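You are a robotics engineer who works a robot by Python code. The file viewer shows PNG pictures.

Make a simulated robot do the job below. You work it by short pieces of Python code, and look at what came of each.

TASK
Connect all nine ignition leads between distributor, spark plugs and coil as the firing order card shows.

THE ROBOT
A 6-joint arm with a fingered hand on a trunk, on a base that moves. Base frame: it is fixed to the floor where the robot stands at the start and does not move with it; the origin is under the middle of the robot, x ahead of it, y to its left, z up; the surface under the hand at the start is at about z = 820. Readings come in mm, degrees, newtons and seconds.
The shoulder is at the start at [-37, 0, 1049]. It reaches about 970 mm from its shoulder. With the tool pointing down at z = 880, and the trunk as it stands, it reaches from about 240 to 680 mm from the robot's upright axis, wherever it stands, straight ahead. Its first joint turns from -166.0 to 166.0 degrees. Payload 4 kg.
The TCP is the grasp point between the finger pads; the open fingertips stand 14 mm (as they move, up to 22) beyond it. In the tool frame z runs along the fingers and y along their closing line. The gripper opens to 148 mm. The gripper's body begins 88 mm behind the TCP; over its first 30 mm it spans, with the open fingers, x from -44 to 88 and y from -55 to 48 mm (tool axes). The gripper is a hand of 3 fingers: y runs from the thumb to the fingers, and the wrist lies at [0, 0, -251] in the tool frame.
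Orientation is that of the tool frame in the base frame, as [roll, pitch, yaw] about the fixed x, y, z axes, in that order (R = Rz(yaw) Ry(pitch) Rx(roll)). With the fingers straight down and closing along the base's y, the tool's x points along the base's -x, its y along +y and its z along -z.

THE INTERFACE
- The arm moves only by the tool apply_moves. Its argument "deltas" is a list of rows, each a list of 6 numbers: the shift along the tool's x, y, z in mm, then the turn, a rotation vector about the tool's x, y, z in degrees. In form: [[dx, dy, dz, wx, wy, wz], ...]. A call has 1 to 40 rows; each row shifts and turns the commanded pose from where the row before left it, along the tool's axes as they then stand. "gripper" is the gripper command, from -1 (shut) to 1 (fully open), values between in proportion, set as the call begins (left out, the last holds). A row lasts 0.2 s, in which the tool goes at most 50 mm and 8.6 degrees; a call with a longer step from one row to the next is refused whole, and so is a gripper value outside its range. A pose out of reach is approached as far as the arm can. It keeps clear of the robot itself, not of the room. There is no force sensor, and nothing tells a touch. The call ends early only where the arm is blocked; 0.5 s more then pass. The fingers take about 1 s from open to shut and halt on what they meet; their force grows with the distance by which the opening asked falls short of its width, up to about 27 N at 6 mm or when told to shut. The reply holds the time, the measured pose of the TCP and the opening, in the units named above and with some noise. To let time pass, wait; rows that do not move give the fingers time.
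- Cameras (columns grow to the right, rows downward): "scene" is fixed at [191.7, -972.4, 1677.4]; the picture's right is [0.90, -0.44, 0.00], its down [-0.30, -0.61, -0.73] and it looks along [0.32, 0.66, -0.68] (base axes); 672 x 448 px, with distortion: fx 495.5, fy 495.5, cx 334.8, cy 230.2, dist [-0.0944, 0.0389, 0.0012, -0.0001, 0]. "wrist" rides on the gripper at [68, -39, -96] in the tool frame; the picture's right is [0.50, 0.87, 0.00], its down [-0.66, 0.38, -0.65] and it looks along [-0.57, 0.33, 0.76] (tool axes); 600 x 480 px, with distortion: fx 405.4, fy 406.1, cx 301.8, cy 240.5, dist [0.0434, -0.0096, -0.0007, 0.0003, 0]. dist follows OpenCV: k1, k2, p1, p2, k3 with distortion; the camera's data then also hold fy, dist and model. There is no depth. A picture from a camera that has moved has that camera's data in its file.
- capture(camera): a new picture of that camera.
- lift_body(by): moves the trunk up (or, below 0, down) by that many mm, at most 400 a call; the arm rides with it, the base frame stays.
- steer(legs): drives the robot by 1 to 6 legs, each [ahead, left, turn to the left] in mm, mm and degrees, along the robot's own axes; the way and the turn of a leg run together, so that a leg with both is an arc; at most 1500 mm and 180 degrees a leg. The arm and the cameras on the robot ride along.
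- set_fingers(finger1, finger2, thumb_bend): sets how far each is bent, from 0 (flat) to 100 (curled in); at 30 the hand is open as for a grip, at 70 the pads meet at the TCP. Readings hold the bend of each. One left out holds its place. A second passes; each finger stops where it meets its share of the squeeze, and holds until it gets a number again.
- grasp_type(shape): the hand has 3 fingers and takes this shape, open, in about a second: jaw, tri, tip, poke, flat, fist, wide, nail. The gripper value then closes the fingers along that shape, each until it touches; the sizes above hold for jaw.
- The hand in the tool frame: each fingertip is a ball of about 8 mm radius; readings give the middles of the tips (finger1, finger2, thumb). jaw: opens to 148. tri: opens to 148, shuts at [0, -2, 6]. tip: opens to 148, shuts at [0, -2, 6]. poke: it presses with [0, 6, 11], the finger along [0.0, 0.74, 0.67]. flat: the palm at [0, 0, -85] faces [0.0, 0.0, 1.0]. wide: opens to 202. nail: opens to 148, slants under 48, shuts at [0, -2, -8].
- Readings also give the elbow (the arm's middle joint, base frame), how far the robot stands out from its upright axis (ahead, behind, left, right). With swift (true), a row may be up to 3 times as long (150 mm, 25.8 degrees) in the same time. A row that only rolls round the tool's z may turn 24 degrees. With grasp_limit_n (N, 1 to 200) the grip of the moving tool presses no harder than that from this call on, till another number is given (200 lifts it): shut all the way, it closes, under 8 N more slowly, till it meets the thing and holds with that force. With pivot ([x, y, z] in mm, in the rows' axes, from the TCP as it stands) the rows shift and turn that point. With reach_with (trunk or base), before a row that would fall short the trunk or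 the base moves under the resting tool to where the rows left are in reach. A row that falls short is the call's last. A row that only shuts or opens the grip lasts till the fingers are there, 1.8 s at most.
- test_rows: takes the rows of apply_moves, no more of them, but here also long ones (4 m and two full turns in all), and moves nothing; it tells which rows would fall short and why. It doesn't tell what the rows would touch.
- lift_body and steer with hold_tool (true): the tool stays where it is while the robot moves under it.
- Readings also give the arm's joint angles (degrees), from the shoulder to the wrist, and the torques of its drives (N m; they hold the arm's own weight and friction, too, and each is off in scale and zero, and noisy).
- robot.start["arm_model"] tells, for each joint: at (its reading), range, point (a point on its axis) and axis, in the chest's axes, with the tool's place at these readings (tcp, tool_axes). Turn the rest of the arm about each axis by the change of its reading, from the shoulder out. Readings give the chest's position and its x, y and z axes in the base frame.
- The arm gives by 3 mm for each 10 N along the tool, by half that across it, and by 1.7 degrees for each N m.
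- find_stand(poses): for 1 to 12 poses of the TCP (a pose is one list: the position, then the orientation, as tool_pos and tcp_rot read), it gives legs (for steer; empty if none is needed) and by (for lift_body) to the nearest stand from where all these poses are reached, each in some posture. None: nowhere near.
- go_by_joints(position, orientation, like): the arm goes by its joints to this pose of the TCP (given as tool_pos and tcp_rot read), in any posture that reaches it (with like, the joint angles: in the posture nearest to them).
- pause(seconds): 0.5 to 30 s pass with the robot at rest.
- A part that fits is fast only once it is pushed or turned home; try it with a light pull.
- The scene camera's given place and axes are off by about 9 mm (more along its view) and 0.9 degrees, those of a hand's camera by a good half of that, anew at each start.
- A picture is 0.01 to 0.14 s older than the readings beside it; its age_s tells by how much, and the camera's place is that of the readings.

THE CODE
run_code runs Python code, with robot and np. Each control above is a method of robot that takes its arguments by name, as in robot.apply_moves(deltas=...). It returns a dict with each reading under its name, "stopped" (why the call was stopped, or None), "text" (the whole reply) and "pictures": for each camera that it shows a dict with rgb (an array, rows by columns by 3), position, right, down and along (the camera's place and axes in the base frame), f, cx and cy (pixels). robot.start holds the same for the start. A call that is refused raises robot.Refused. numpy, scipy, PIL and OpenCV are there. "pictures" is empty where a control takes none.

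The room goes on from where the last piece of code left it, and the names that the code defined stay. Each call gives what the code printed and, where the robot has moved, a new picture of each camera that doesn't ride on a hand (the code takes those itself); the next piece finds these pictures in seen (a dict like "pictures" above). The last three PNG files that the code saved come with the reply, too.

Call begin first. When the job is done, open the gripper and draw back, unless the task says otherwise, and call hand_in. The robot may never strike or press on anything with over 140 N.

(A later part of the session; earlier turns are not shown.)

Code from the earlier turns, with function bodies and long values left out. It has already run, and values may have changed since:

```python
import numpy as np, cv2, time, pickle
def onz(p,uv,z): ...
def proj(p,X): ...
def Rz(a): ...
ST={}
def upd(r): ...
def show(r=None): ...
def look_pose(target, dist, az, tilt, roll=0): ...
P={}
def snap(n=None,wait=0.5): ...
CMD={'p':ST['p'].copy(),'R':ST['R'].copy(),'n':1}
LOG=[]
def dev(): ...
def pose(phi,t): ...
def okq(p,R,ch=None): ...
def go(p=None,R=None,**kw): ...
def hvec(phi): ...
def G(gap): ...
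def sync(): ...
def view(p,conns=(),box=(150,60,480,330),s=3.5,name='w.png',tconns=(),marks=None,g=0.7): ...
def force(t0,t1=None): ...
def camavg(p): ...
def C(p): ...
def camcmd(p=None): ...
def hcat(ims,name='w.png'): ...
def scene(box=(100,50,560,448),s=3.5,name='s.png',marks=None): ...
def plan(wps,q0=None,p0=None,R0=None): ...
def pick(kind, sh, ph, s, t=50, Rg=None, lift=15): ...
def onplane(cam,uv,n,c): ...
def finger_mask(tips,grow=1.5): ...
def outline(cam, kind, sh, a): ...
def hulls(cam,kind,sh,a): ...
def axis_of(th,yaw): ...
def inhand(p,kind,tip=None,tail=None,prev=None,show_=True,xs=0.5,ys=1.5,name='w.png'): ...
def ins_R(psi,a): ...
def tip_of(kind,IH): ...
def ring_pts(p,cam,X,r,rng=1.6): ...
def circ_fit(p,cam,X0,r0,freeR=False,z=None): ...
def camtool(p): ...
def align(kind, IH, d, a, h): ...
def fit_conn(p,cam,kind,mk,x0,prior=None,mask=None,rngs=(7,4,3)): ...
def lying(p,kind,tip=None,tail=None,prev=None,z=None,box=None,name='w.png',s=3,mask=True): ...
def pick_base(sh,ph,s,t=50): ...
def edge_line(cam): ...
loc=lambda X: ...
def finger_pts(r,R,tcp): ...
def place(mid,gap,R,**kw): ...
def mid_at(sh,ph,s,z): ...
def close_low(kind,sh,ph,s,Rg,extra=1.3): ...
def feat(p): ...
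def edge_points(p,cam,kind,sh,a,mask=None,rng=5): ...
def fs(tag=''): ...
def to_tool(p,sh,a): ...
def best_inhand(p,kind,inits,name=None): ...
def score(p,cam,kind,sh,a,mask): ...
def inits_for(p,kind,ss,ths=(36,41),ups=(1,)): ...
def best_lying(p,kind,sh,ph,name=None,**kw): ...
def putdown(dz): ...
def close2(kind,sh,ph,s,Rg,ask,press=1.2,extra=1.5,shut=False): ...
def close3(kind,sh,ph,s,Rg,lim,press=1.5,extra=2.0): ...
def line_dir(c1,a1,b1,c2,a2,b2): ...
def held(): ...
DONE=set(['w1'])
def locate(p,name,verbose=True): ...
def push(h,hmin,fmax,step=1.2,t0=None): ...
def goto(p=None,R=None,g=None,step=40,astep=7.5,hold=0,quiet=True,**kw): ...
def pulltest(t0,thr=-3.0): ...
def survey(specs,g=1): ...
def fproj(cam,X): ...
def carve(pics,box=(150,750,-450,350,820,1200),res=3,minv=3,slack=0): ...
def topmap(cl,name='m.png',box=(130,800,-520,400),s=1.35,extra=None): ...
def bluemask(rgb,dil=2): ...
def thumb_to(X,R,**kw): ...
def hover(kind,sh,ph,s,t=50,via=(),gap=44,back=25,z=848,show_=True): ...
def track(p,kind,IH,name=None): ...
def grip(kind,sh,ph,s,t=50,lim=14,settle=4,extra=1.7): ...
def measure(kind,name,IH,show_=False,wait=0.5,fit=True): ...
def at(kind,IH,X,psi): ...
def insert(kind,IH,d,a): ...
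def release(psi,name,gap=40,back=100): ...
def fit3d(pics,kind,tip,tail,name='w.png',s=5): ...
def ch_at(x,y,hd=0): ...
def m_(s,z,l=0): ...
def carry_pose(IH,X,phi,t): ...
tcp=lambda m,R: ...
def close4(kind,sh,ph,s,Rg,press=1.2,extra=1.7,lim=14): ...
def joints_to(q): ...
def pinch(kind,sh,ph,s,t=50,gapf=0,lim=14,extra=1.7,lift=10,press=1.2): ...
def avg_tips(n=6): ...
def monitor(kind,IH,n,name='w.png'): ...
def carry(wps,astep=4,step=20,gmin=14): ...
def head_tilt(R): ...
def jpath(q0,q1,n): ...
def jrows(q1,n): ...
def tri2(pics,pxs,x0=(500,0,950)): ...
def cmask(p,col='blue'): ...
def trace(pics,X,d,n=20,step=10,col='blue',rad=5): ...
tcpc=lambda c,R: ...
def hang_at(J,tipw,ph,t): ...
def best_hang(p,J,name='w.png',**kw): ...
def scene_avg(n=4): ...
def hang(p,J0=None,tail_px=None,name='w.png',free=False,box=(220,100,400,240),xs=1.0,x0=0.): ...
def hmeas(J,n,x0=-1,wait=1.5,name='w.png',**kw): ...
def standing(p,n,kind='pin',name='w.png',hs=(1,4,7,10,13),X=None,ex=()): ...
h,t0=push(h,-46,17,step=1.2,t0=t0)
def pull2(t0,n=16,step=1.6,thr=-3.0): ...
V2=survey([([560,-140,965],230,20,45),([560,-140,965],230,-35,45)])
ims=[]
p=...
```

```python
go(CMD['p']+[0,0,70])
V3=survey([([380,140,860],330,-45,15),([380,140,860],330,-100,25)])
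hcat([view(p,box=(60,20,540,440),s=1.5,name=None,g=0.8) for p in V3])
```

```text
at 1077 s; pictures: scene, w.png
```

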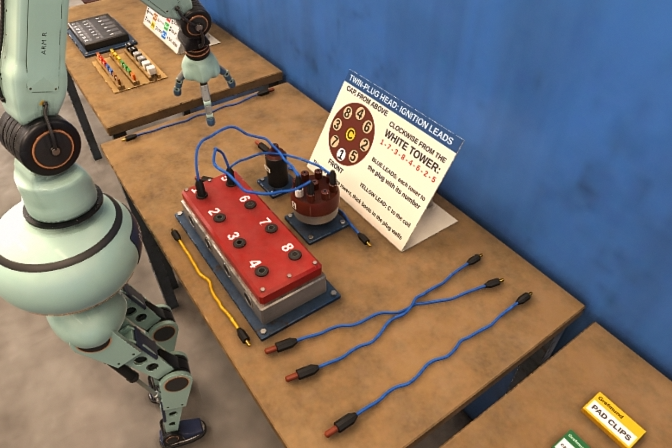

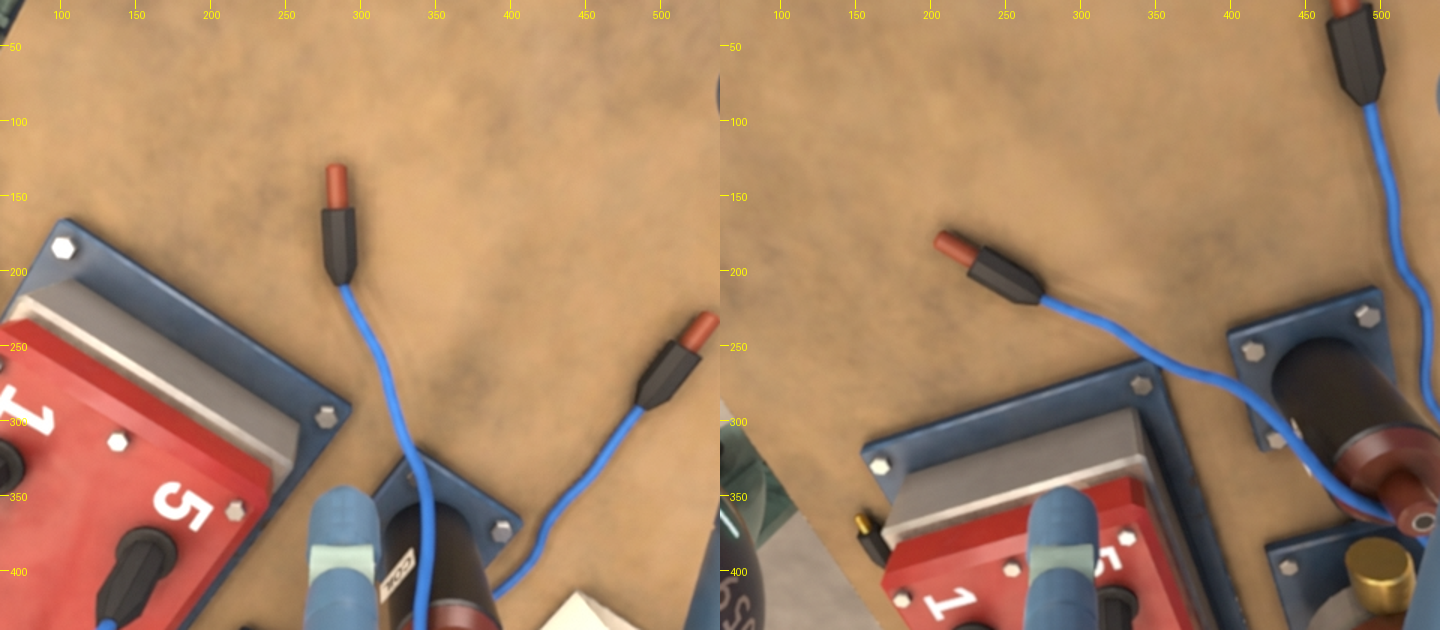

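```python
A,ea=tri2(V3,[(284,129.5),(203,178)],(300,180,830));B,eb=tri2(V3,[(288.5,209),(274,219)],(300,180,830));print(A,ea,B,eb)
shB,aB=fit3d(V3,'boot',A,B)
T=trace(V3,shB-aB*44.5,-aB,22); print(np.round(T[::2]))
```

```text
[315.85 193.81 835.42] 0.6 [364.62 148.92 834.68] 0.5
sh [332.57 177.23 831.87] axis [-0.74  0.67 -0.03] heading 138 dip 1 tip [315.59 192.74 831.27]
[[365. 147. 833.]
 [384. 142. 845.]
 [397. 141. 862.]
 [410. 136. 876.]
 [421. 130. 892.]
 [440. 122. 900.]
 [458. 114. 905.]
 [470. 102. 918.]
 [481.  87. 926.]
 [491.  73. 937.]
 [507.  61. 942.]]
at 1077 s; pictures: w.png
```

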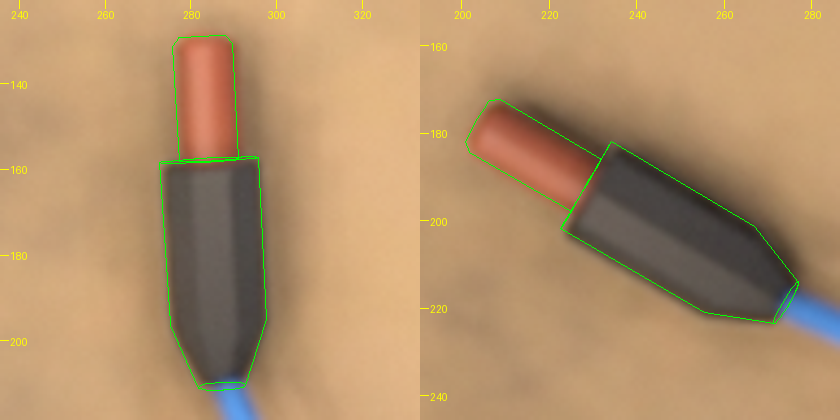

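```python
sh=np.r_[shB[:2],829.3];ph=138.;t=45
Rg=pose(143,t); r=20+8; tcp=lambda m:m-Rg@np.array([0,r/2,6])
m0=mid_at(sh,ph,40,850)
wps=[(tcp(m0+[0,110,200]),pose(143,30)),(tcp(m0+[0,90,90]),Rg),(tcp(m0+[0,0,65]),Rg),(tcp(m0),Rg)]
ok,q=plan(wps)
if ok:
    for w_ in wps[:-1]: go(*w_,g=G(40),step=15,astep=5)
    sync(); go(*wps[-1],step=8); print(dev()); p=snap('hov'); sh,ph=best_lying(p,'boot',sh,ph,name='w.png',box=(130,30,520,400),s=2.2)
    scene(box=(150,60,350,230),s=4.5,name='s.png');
```

```text
path: margin 28 jump 7 min|q5| 42 end [-23.  21.   0. 107.  26.  66.  45.]
path: margin 40 jump 5 min|q5| 66 end [-15.  40.   0. 104.  36.  67.  27.]
path: margin 40 jump 4 min|q5| 67 end [ -5.  41.   0. 107.  31.  67.  19.]
path: margin 41 jump 4 min|q5| 61 end [ -5.  50.   0. 105.  32.  61.  16.]
(array([-0.58,  0.83, -1.14]), array([0.06, 0.08, 0.2 ]))
score 152 lying sh [330.73 176.87 829.3 ] ph 136.6 res 0.24 n 147
at 1084 s; pictures: scene, w.png, s.png
```

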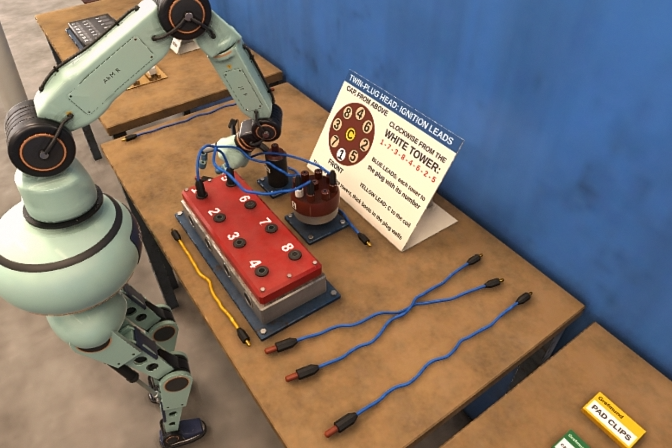

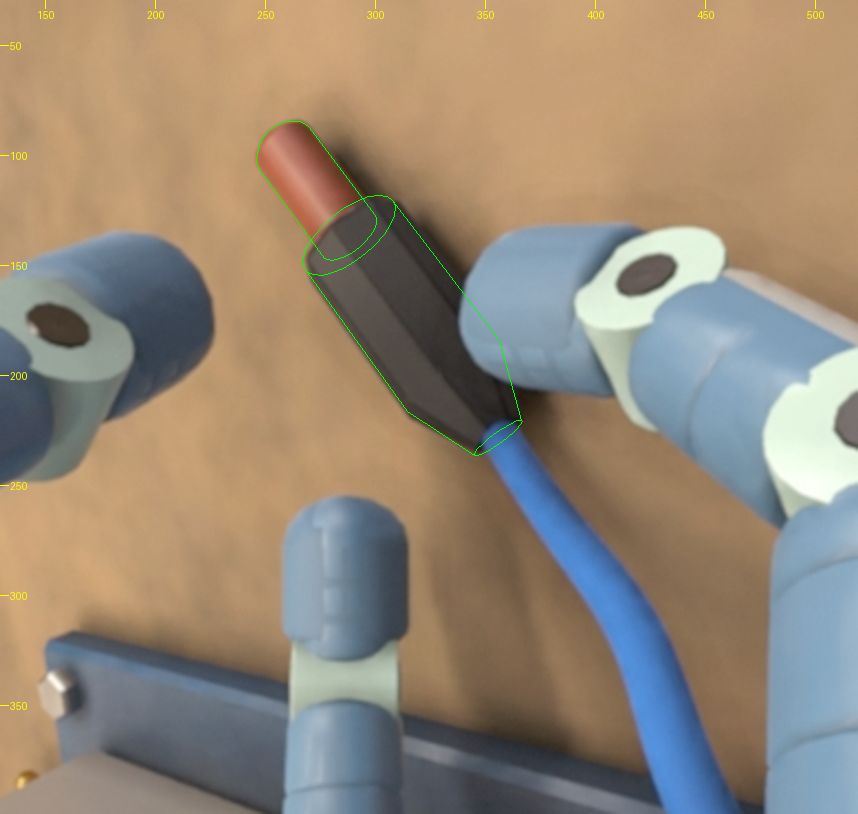

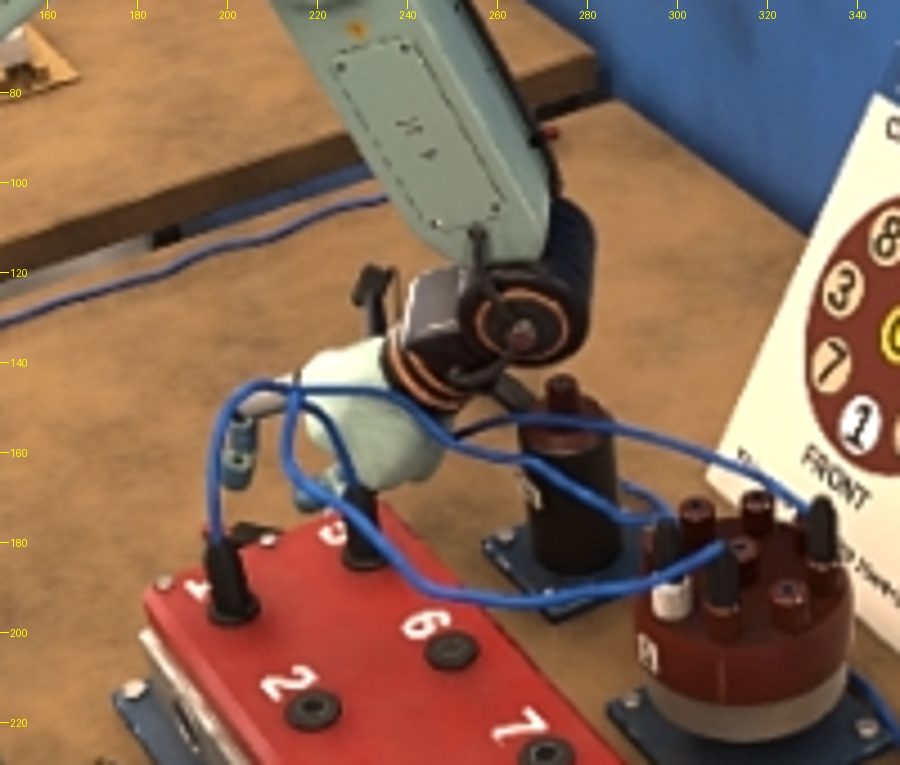

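```python
IH=pinch('boot',sh+0.8*hvec(ph-90),ph+3,23,t=45,lim=20,extra=2.2,press=1.5)
IH=monitor('boot',IH,2)
```

```text
contact 840.7 [0.35 0.68 3.13] [ 0.48 -1.81  0.82]
ask 22.8 [66.0, 66.0, 65.0] [[14.9, 6.1, 4.7], [-14.1, 8.1, 3.8], [-0.5, -14.0, 2.8]]
shut 21.4 [67.0, 66.0, 65.0] [[14.9, 6.1, 4.7], [-15.2, 6.6, 4.7], [-0.4, -12.3, 3.5]]
score 101 inhand sh [  0.09 -10.66  27.82] theta 36.1 yaw 0.1 tip [  0.11 -24.23  46.4 ] res 0.24 n 87 | finger s [29.13 29.39 19.46] up [ 0.15 -0.17 14.76]
t 1099 th 36.6 s [29.2 29.1 18.9] up [ 0.2 -0.  15.5] w 28.6 fy 6.8 thumb -11.7 gap 22.2 tip [-24.2  45.9]
t 1102 th 35.6 s [28.4 29.3 19.1] up [-0.  -0.1 15.9] w 28.9 fy 6.6 thumb -12.0 gap 22.0 tip [-23.6  46.5]
at 1102 s; pictures: scene, w.png
```

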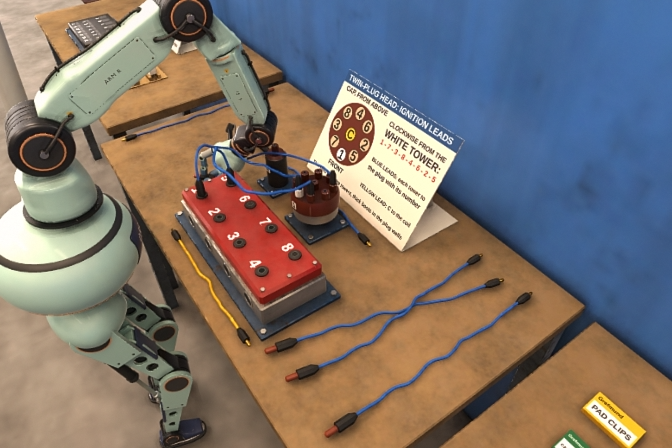

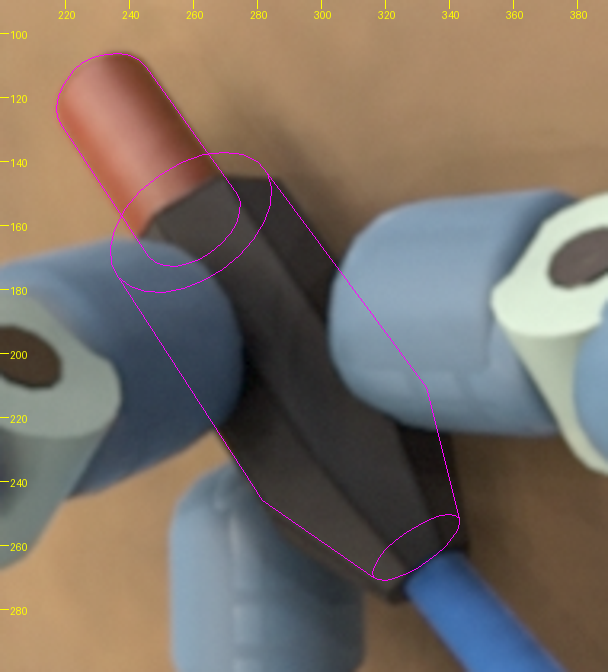

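```python
goto(CMD['p']+[0,0,-9],step=3); goto(CMD['p']+[0,0,1],g=G(36),hold=3,grasp_limit_n=200); sync()
p=snap('h'); sh,ph=best_lying(p,'boot',sh+5*hvec(ph),ph+3,name=None)
IH=pinch('boot',sh,ph,22,t=45,lim=20,extra=2.2,press=1.5)
IH=monitor('boot',IH,1)
```

```text
score 133 lying sh [330.59 177.97 829.3 ] ph 136.4 res 0.25 n 155
contact 840.7 [ 0.15 -0.3   2.57] [ 2.19 -0.14  1.52]
ask 23.5 [66.0, 67.0, 65.0] [[14.4, 6.4, 4.2], [-15.5, 5.5, 3.7], [-0.8, -13.7, 3.3]]
shut 22.6 [66.0, 67.0, 65.0] [[14.4, 6.4, 4.2], [-14.0, 6.4, 3.5], [0.2, -13.9, 3.6]]
score 120 inhand sh [ 0.18 -9.12 23.6 ] theta 38.8 yaw -0.0 tip [  0.17 -23.55  41.51] res 0.23 n 111 | finger s [24.85 25.69 13.81] up [ 0.08  0.13 15.21]
t 1119 th 37.4 s [25.1 25.9 14.4] up [-0.   0.  15.4] w 28.0 fy 6.6 thumb -12.3 gap 21.2 tip [-22.8  42.4]
at 1119 s; pictures: scene, w.png
```

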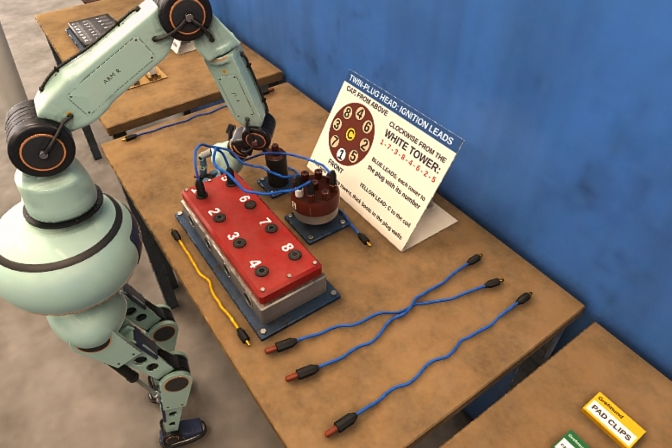

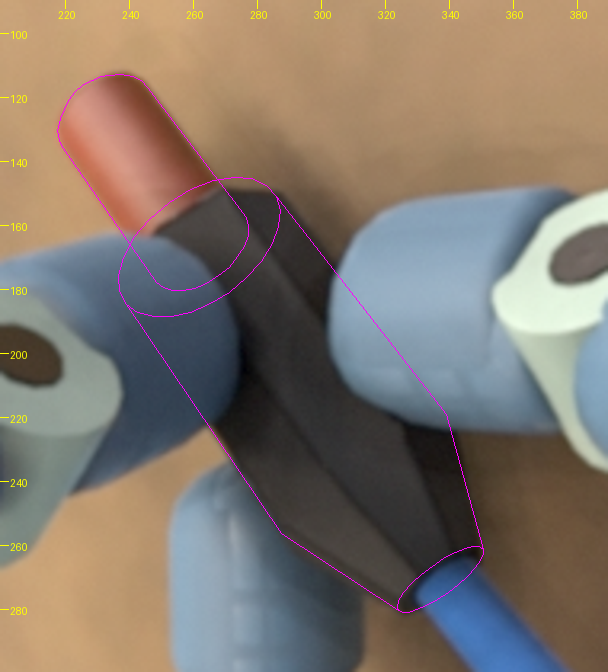

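```python
def cpose(kind,IH,X,phi,t):
    R=pose(phi,t); return (np.array(X,float)-R@tip_of(kind,IH),R)
wps=[cpose('boot',IH,[335,225,890],130,42),cpose('boot',IH,[400,240,990],120,25),cpose('boot',IH,[450,180,1100],122,-5),at('boot',IH,[440,60,1115],145)]
carry(wps,astep=3,step=15); p=snap('c'); IH=track(p,'boot',IH,'w.png')
scene(box=(130,0,400,260),s=3.4,name='s.png');
```

```text
gaps [21.3, 22.0, 21.8, 21.8]
carried 21.8 [67.0, 67.0, 65.0] [[14.4, 6.4, 4.2], [-13.6, 6.9, 3.5], [0.0, -12.4, 3.7]]
track score 102 theta 37.4 yaw -0.0 tip [  0.21 -22.72  41.95] s [24.68 25.53 13.66] up [-0.21 -0.18 15.03]
at 1129 s; pictures: scene, w.png, s.png
```

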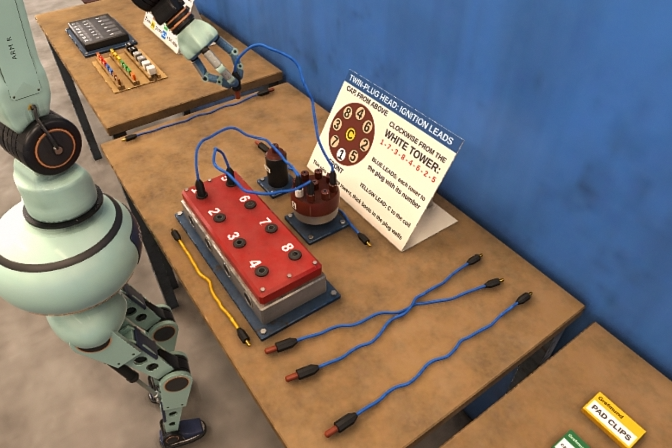

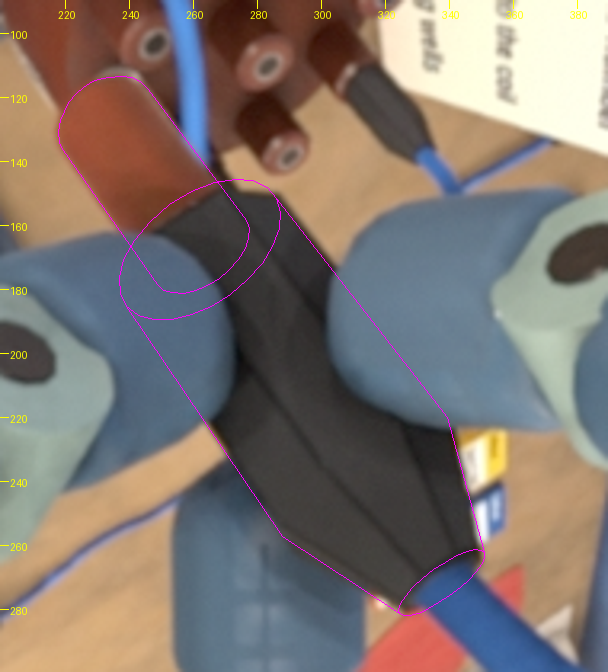

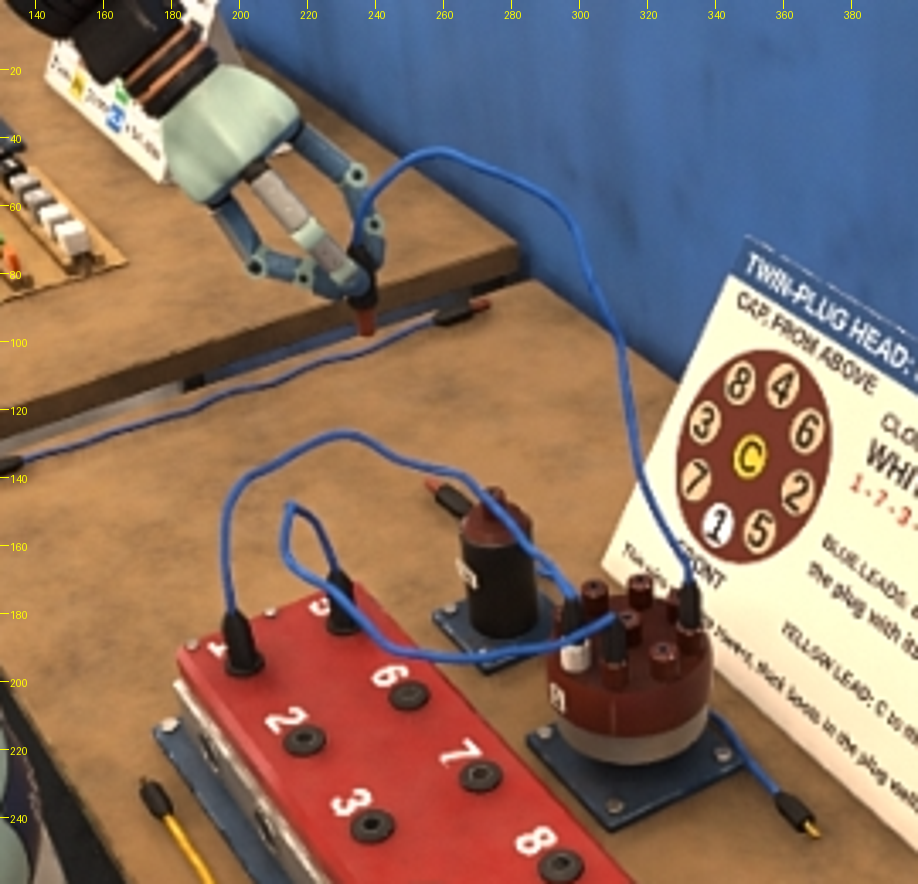

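```python
psi=205
wps=[at('boot',IH,[455,-60,1105],psi-15),at('boot',IH,[455,-75,1010],psi),at('boot',IH,[448,-78,955],psi),at('boot',IH,P['w6']+[0,0,18],psi)]
carry(wps,astep=3,step=12); sync()
IH,d,a=measure('boot','w6',IH,True)
scene(box=(130,20,400,260),s=3.4,name='s.png');
```

```text
path: margin 10 jump 35 min|q5| 14 end [ 19.  -9.   0. 134.  49.  25. -69.]
path: margin 11 jump 20 min|q5| 26 end [  27.    7.    0.  136.   77.   31. -120.]
path: margin 8 jump 10 min|q5| 31 end [  28.   15.    0.  139.   95.   31. -141.]
path: margin 2 jump 5 min|q5| 33 end [  36.   14.    0.  145.   95.   35. -150.]

Traceback (most recent call last):
  File "code165", line 4, in <module>
    carry(wps,astep=3,step=12); sync()
    ~~~~~^^^^^^^^^^^^^^^^^^^^^
  File "code134", line 4, in carry
    if not ok: print(f.getvalue()); raise RuntimeError('plan')
                                    ^^^^^^^^^^^^^^^^^^^^^^^^^^
RuntimeError: plan
at 1129 s; pictures: none, as the robot has not moved
```

```python
for bx,by in [(28,6),(-50,6),(-100,6),(-50,80),(-100,80),(-50,-80)]:
    print(bx,by,[okq(*w_,ch_at(bx,by)) for w_ in [(CMD['p'],CMD['R'])]+wps+[at('boot',IH,P['w6']+[0,0,-32],psi)]])
```

```text
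28 6 [' 128/  46/  97', ' 134/  24/ -69', ' 135/  31/-119', ' 138/  31/-140', ' 145/  34/-150', ' 145/  36/-166']
-50 6 [' 116/  44/  90', ' 122/  23/ -60', ' 122/  29/-108', ' 125/  28/-127', ' 133/  31/-138', ' 133/  32/-154']
-100 6 [' 107/  44/  85', ' 113/  24/ -54', ' 113/  29/-100', ' 116/  27/-117', ' 125/  29/-130', ' 125/  29/-144']
-50 80 [' 120/  36/  81', ' 117/  30/ -73', ' 116/  36/-109', ' 119/  33/-123', ' 125/  36/-133', ' 125/  35/-145']
-100 80 [' 111/  37/  78', ' 108/  30/ -66', ' 107/  35/-101', ' 110/  33/-114', ' 118/  34/-125', ' 118/  33/-136']
-50 -80 [' 109/  52/  97', ' 124/  16/ -32', ' 127/  21/-107', ' 130/  21/-133', ' 139/  25/-146', ' 139/  30/-163']
at 1129 s; pictures: none, as the robot has not moved
```

```python
def base_to(x,y,hold=True):
    b=ST['r']['robot x, y, heading']; d=Rz(-b[2])@np.array([x-b[0],y-b[1],0])
    r=upd(robot.steer(legs=[[float(d[0]),float(d[1]),float(-b[2]) if abs(b[2])>1 else 0.]],hold_tool=hold)); sync()
    print('base',r['robot x, y, heading'],r['stopped'],'gap',r['finger_gap']); return r
base_to(-80,55)
carry(wps,astep=3,step=12); sync()
IH,d,a=measure('boot','w6',IH,True)
scene(box=(130,20,400,260),s=3.4,name='s.png');
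```

```text
base [-85.0, 54.6, 0.0] None gap 21.8
path: margin 28 jump 27 min|q5| 16 end [ 21.   8.   0. 114.  45.  28. -66.]
path: margin 32 jump 15 min|q5| 29 end [  27.   21.    0.  113.   65.   34. -104.]
path: margin 31 jump 8 min|q5| 31 end [  27.   26.    0.  116.   77.   31. -119.]
path: margin 23 jump 6 min|q5| 32 end [  33.   24.    0.  124.   82.   33. -130.]

Traceback (most recent call last):
  File "code167", line 7, in <module>
    carry(wps,astep=3,step=12); sync()
    ~~~~~^^^^^^^^^^^^^^^^^^^^^
  File "code134", line 4, in carry
    if not ok: print(f.getvalue()); raise RuntimeError('plan')
                                    ^^^^^^^^^^^^^^^^^^^^^^^^^^
RuntimeError: plan
at 1132 s; pictures: scene
```

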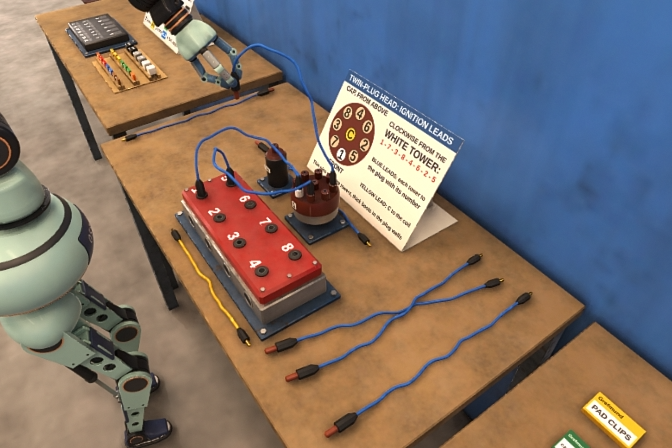

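```python
wps=[cpose('boot',IH,[445,10,1115],163,-24),cpose('boot',IH,[455,-60,1105],192,-26)]+wps[1:]
carry(wps,astep=2.5,step=12); sync()
IH,d,a=measure('boot','w6',IH,True)
scene(box=(130,20,400,260),s=3.4,name='s.png');
```

```text
gaps [21.8, 21.8, 21.8, 21.8, 21.8]
carried 21.8 [67.0, 67.0, 65.0] [[14.4, 6.4, 4.2], [-13.6, 6.9, 3.5], [1.1, -13.1, 3.2]]
track score 87 theta 36.3 yaw 0.0 tip [  0.47 -21.74  42.11] s [24.21 25.08 13.47] up [-0.24 -0.23 16.07]
rings [('w6', np.float64(6.72))] off [-0.76 -0.3  -0.87] rms 0.25
tip-socket [ 2.09  2.24 20.67] tilt [0.99 0.43]
at 1143 s; pictures: scene, w.png, s.png
```

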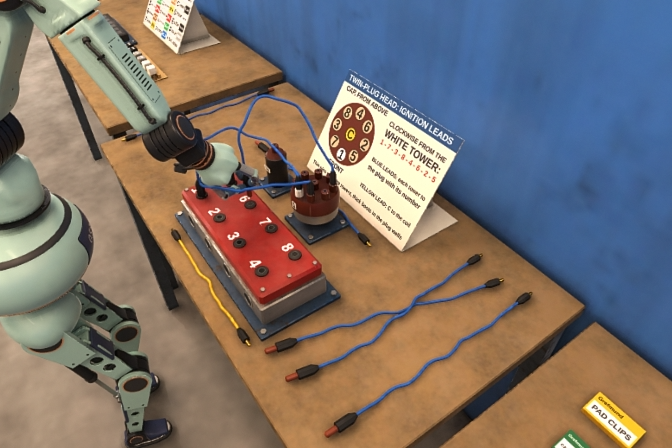

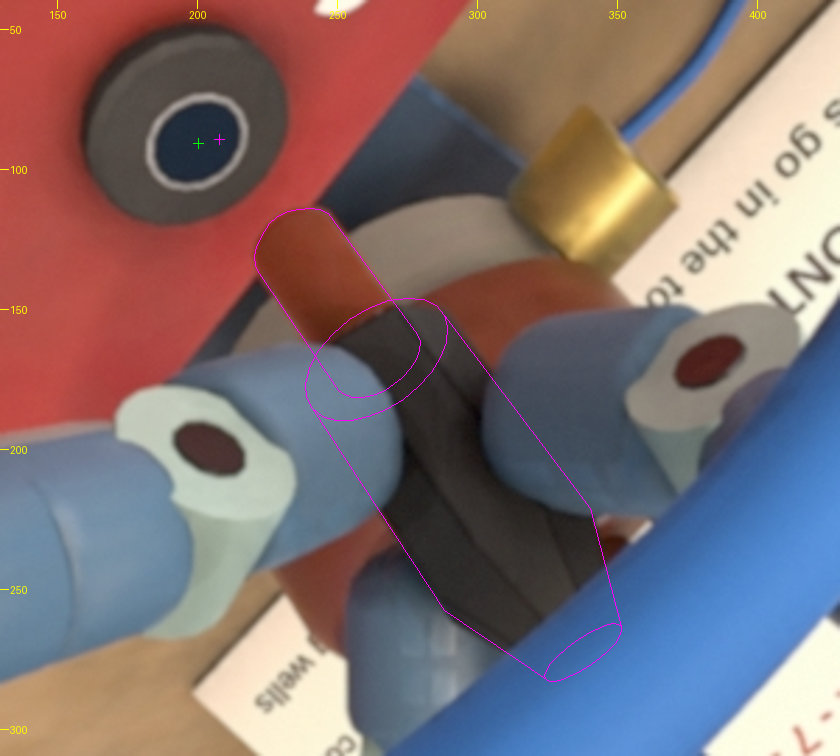

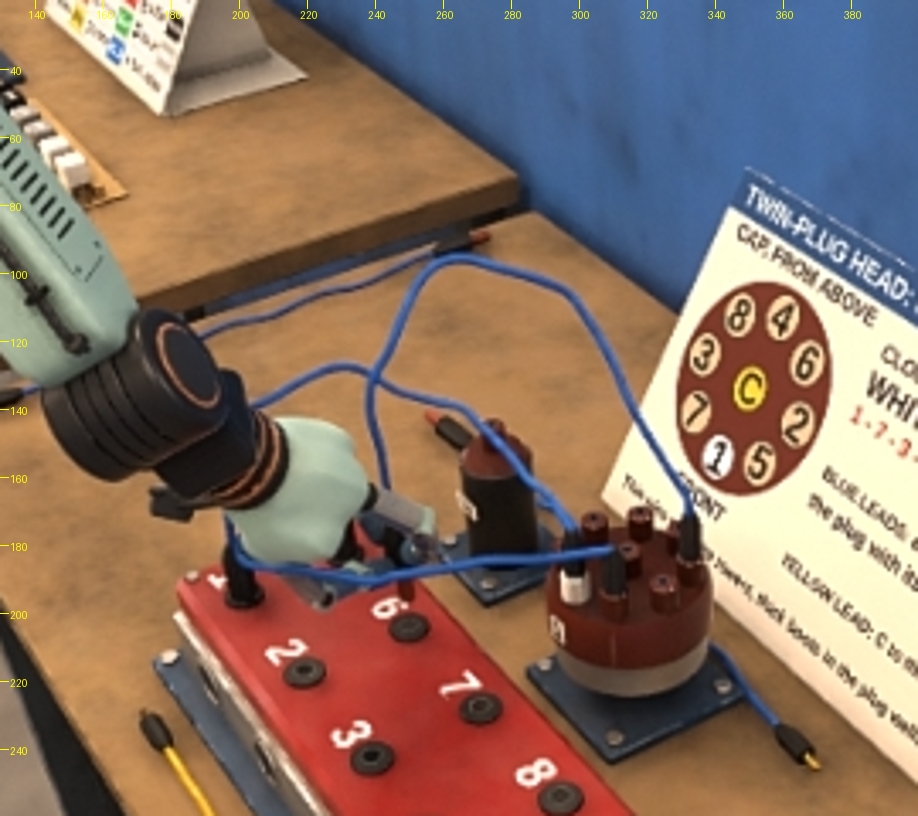

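```python
align('boot',IH,d,a,10); IH,d,a=measure('boot','w6',IH)
ok,h,t0=insert('boot',IH,d,a); print(ok,h)
if ok: pulltest(t0)
p=snap('in'); view(p,box=(130,40,430,310),s=2.6)
```

```text
track score 86 theta 35.8 yaw 0.0 tip [  0.51 -21.86  42.63] s [24.69 25.57 14.09] up [-0.39 -0.39 16.  ]
rings [('w6', np.float64(6.74))] off [-1.05 -0.67 -0.67] rms 0.22
tip-socket [-0.29  0.45 10.25] tilt [0.38 0.02]
2.1:(0,0,-0.0) 0.6:(-0,0,0.3) -0.9:(0,0,-0.3) -2.4:(0,0,-0.1) -3.9:(-1,-0,0.3) -5.4:(-0,1,1.3) -6.9:(-0,1,1.2) -8.4:(-1,1,3.2)
-9.9:(0,1,3.2) -11.4:(0,0,3.7) -12.9:(0,-0,3.9) -14.4:(0,0,3.1) -15.9:(2,0,3.1) -17.4:(2,0,4.9) -18.9:(2,0,7.1) -20.4:(1,1,9.9) -21.9:(1,1,10.9) -23.4:(2,0,9.4) -24.9:(1,0,9.0) -26.4:(1,-1,10.0) -27.9:(1,-0,9.5) -29.4:(3,0,9.5) -30.9:(2,1,11.9) -32.4:(-1,1,18.7)
 21.9 [66.0, 67.0, 66.0] [[14.7, 9.0, 4.1], [-13.7, 9.6, 4.1], [0.5, -10.6, 2.5]]
True -32.4
pull 13.7 12.0 9.9 7.1 1.7 1.9 -2.6 -1.4 -3.8
press 17.5
at 1165 s; pictures: scene, w.png
```

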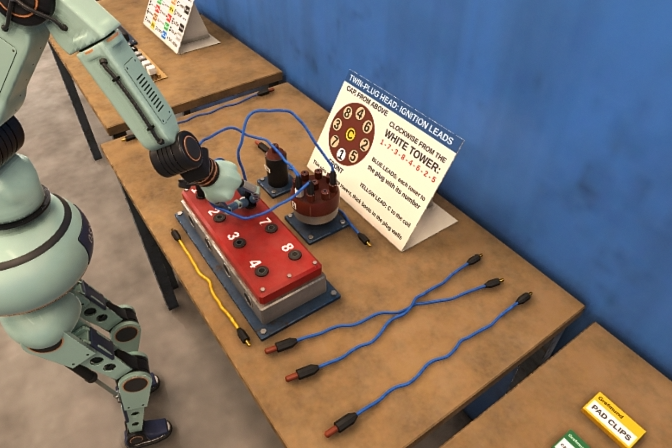

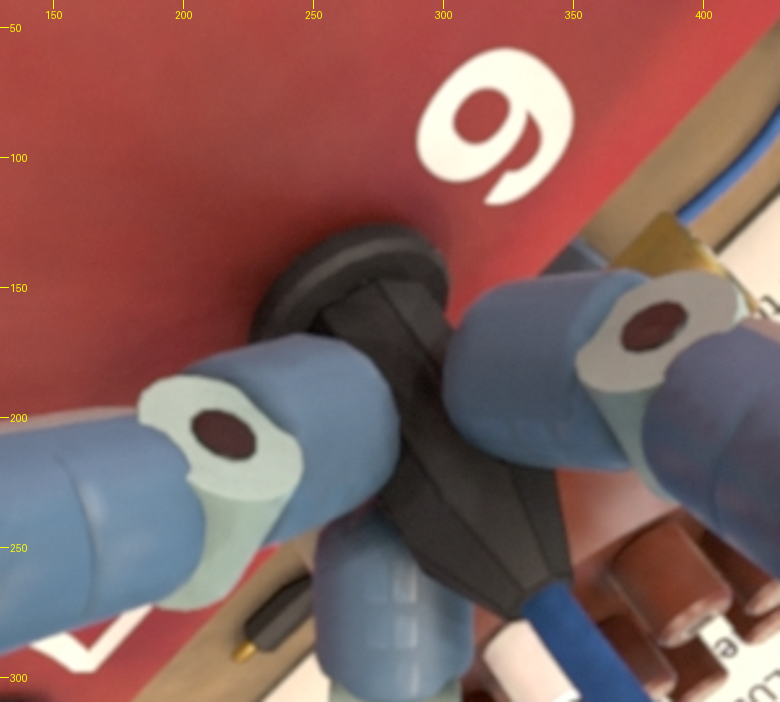

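```python
goto(g=G(40),hold=3,grasp_limit_n=200); goto(CMD['p']-CMD['R'][:,2]*22+hvec(psi)*8,step=6); p=snap('rel'); view(p,box=(120,0,480,330),s=2)
goto(CMD['p']+[0,0,90]+hvec(psi)*10,step=10); goto(CMD['p']+[0,0,70]+hvec(psi)*30,step=12); DONE.add('w6'); sync()
scene(box=(130,20,400,300),s=3.4,name='s.png');
```

```text
dev [ 7.09  3.07 -4.7 ] [ 0.28 -0.22  0.26]
at 1172 s; pictures: scene, w.png, s.png
```

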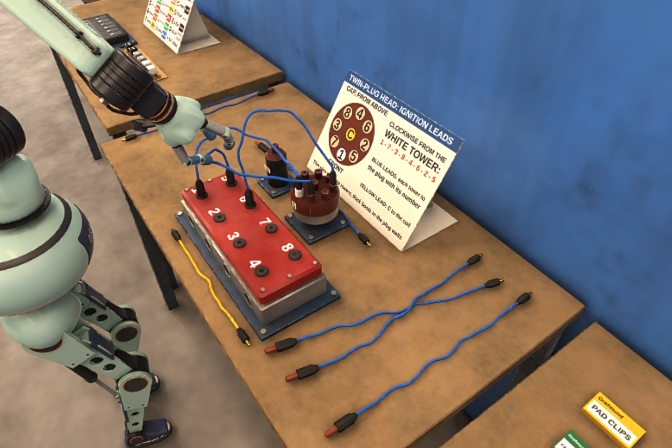

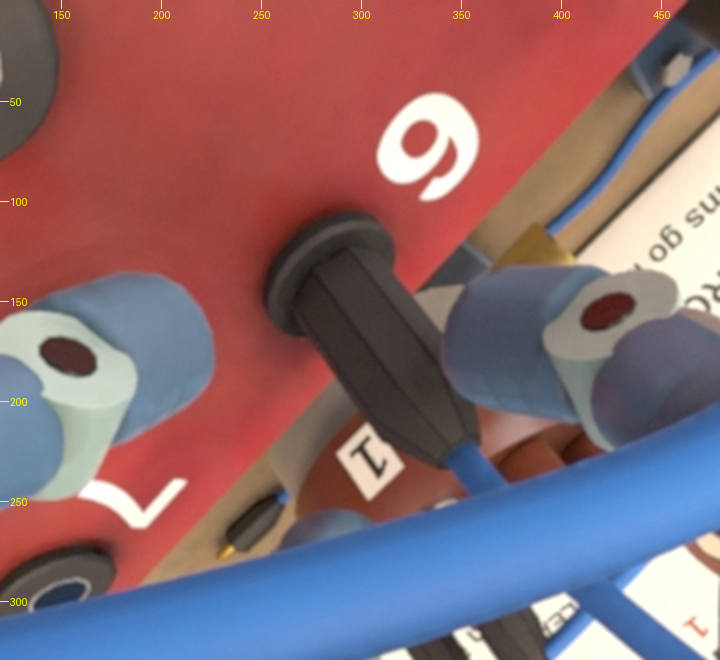

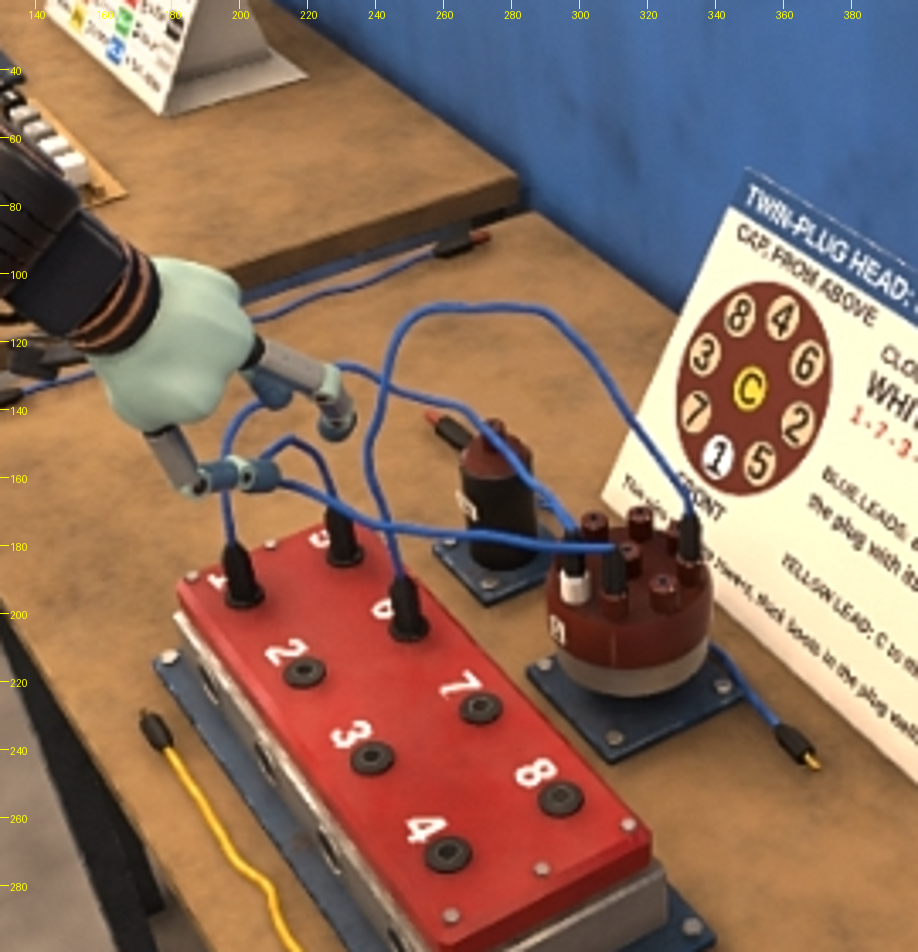

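```python
print([np.round(x,1) for x in LOG[-4:]]); show(); p=snap('x'); view(p,box=(0,0,600,480),s=1.5,g=0.8)
scene(box=(160,100,280,200),s=7,name='s.png');
```

```text
[array([-1.2, -0.5,  0.9, -0.1,  0.3,  0.1]), array([-0.9, -2. ,  0.6, -0.1,  0.3,  0.3]), array([ 7.1,  3.1, -4.7,  0.3, -0.2,  0.3]), array([-1.3, -3.4,  0.3, -0.1,  0.3,  0.1])]
t 1172.4 pos [331.7, -127.1, 1127.6] rot [144.2, -0.2, 115.0] gap 39.1 bend [59.0, 59.0, 59.0] 
  tips [[23.7, 14.8, 5.5], [-23.9, 13.9, 5.9], [-0.1, -28.1, 6.3]] 
  q [41.4, 5.4, 0.0, 122.2, 52.9, 46.4, -102.7] base [-85.0, 54.7, 0.0] trunk [-312.0, 5.0]
at 1173 s; pictures: scene, w.png, s.png
```

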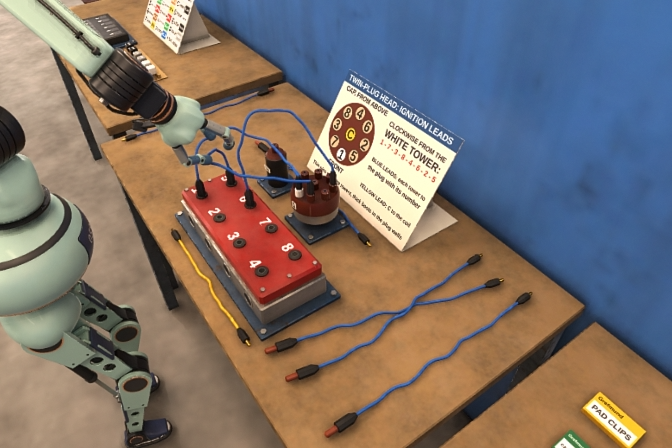

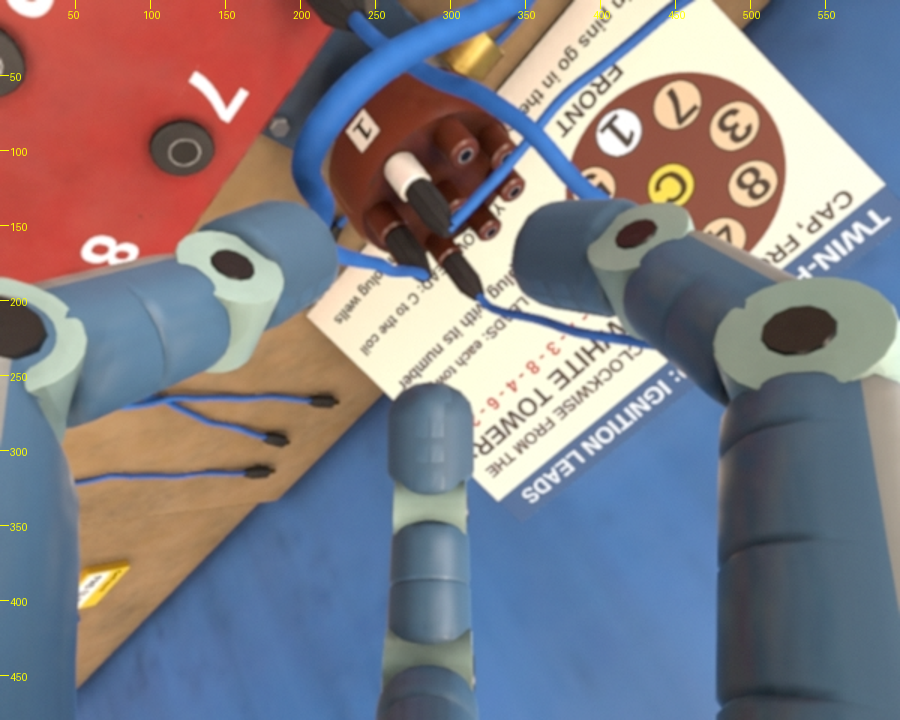

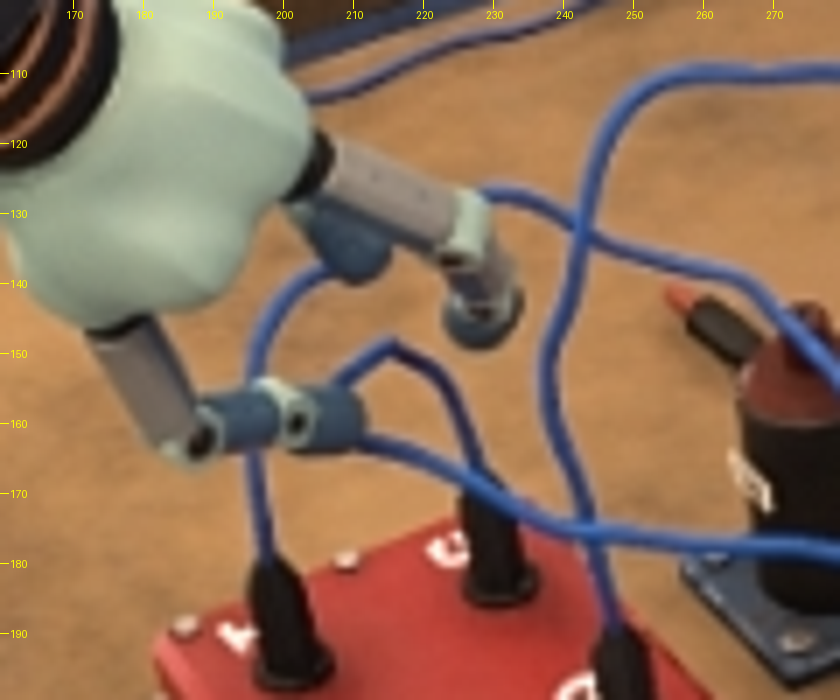

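```python
go(CMD['p']+[-20,-40,70],pose(205,-5),g=1); base_to(-80,-110,hold=False)
print(CMD['p'])
specs=[([265,-370,825],330,-20,5),([265,-370,825],330,40,20),([225,-40,825],400,-20,5)]
for s_ in specs:
    p_,R_=look_pose(*s_); print(np.round(p_),okq(p_,R_))
VY=survey(specs)
hcat([view(p,box=(100,40,500,440),s=1.25,name=None,g=0.8) for p in VY])
```

```text
base [-79.7, -103.7, 0.2] None gap 147.8
[ 317.16 -326.15 1196.96]
[ 245. -363. 1030.]   89/  85/ -71
[ 209. -418. 1017.]  114/  48/-118
[ 199.  -31. 1100.]  115/  80/ -42
at 1184 s; pictures: scene, w.png
```

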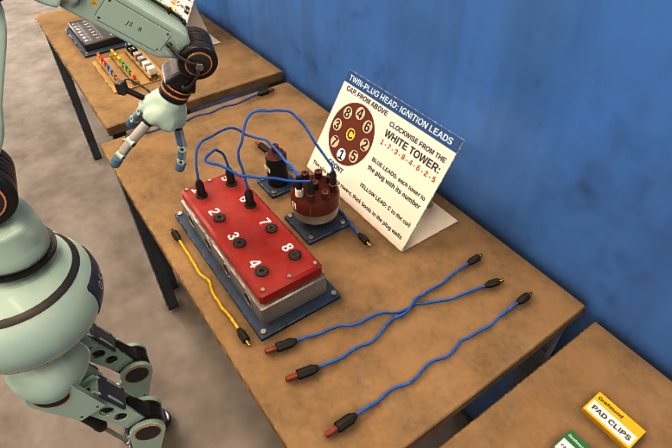

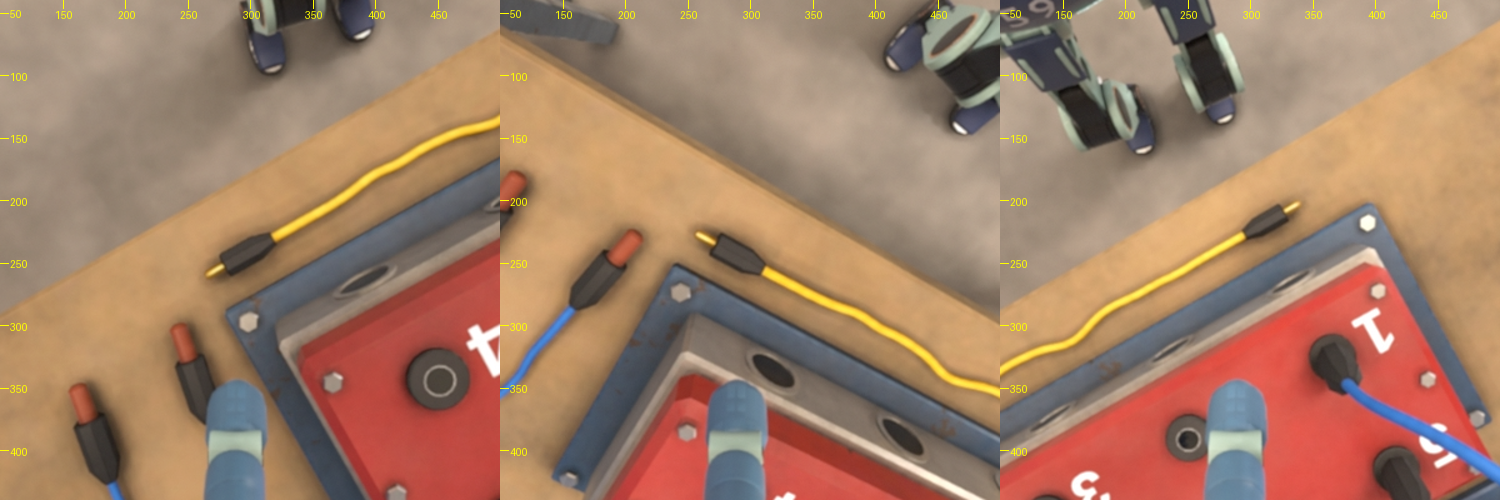

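```python
shY,phY=lying(VY[1],'pin',tip=(257,226),tail=(310,255),name=None,mask=False)
lying(VY[0],'pin',prev=(shY,phY),name=None,mask=False)
shY2,phY2=lying(VY[2],'pin',tip=(339,202),tail=(295,226),name=None,mask=False)
Rh=Rz(9.3); hd=lambda X: np.round(Rh.T@(np.array(X)-[364,-150,0]),1)
print('right pin',hd(shY),'left pin',hd(shY2))
for nm,pa,pb in [('plate corner',(280,287),(240,251)),('body top corner',(322,315),(235,325)),('red top corner',(341,330),(240,345))]:
    X,e=tri2(VY[:2],[pa,pb],(300,-380,850)); print(nm,np.round(X),e,hd(X))
print('edge',hd(onz(C(VY[0]),(200,238),820)),hd(onz(C(VY[2]),(300,168),820)))
print('cable',[hd(onz(C(VY[0]),q,823)) for q in [(345,212),(400,178),(450,150),(495,137)]],[hd(onz(C(VY[2]),q,823)) for q in [(105,332),(155,314),(185,286),(250,253)]])
print('b1',lying(VY[1],'boot',tip=(206,224),tail=(156,286),name=None,mask=False))
```

```text
len 49.0 lying sh [ 272.96 -385.35  827.8 ] ph -83.8 res 0.28 n 169
lying sh [ 274.42 -386.85  827.8 ] ph -84.5 res 0.29 n 171
len 48.5 lying sh [210.76  -1.49 827.8 ] ph 103.1 res 0.22 n 161
right pin [-127.9 -217.5  827.8] left pin [-127.2  171.3  827.8]
plate corner [ 302. -397.  827.] 0.7 [-100.7 -233.5  826.6]
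body top corner [ 321. -372.  888.] 4.3 [ -78.6 -212.5  888.4]
red top corner [ 332. -362.  891.] 0.6 [ -66.  -204.4  891.2]
edge [-166.7 -271.5  820. ] [-173.7  169.3  820. ]
cable [array([-127.2, -158.4,  823. ]), array([-129.3, -107.1,  823. ]), array([-129.1,  -62.5,  823. ]), array([-120.5,  -27.4,  823. ])] [array([-129.2,  -79.3,  823. ]), array([-120.1,  -27.5,  823. ]), array([-129.5,   12.7,  823. ]), array([-126. ,   85.1,  823. ])]
len 70.3 lying sh [ 322.82 -428.37  829.3 ] ph 177.9 res 0.22 n 158
b1 (array([ 322.82, -428.37,  829.3 ]), np.float64(177.90806947449838))
at 1184 s; pictures: none, as the robot has not moved
```

```python
go(CMD['p']+[0,0,60]); 
base_to(-60,90,hold=True)
HW=lambda X,Y,z: Rh@np.array([X,Y,0.])+[364,-150,z]
Rv=pose(189.3,0); cy=HW(-126.6,110,828)
tcpv=lambda c: c-Rv@np.array([0,-4,6.])
wps=[(tcpv(cy+[-15,0,200]),Rv),(tcpv(cy+[-8,0,40]),Rv)]
ok,q=plan(wps+[(tcpv(cy),Rv)])
if ok:
    for w_ in wps: go(*w_,g=G(24),step=20)
    sync(); p=snap('hov'); shY2,phY2=best_lying(p,'pin',shY2,phY2,name='w.png',box=(130,30,520,400),s=2.2); print(hd(shY2))
```

```text
base [-62.1, 92.1, 0.1] None gap 147.8
path: margin 10 jump 7 min|q5| 38 end [ 29.   1.   0. 137.   4.  38. -41.]
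path: margin 7 jump 5 min|q5| 9 end [ 28.  28.   0. 139.  13.   9. -50.]
path: margin 9 jump 10 min|q5| 4 end [ 27.  36.   0. 137.  29.   4. -65.]
score 66 lying sh [212.33  -1.05 827.8 ] ph 98.7 res 0.23 n 92
[-125.6  171.5  827.8]
at 1195 s; pictures: scene, w.png
```

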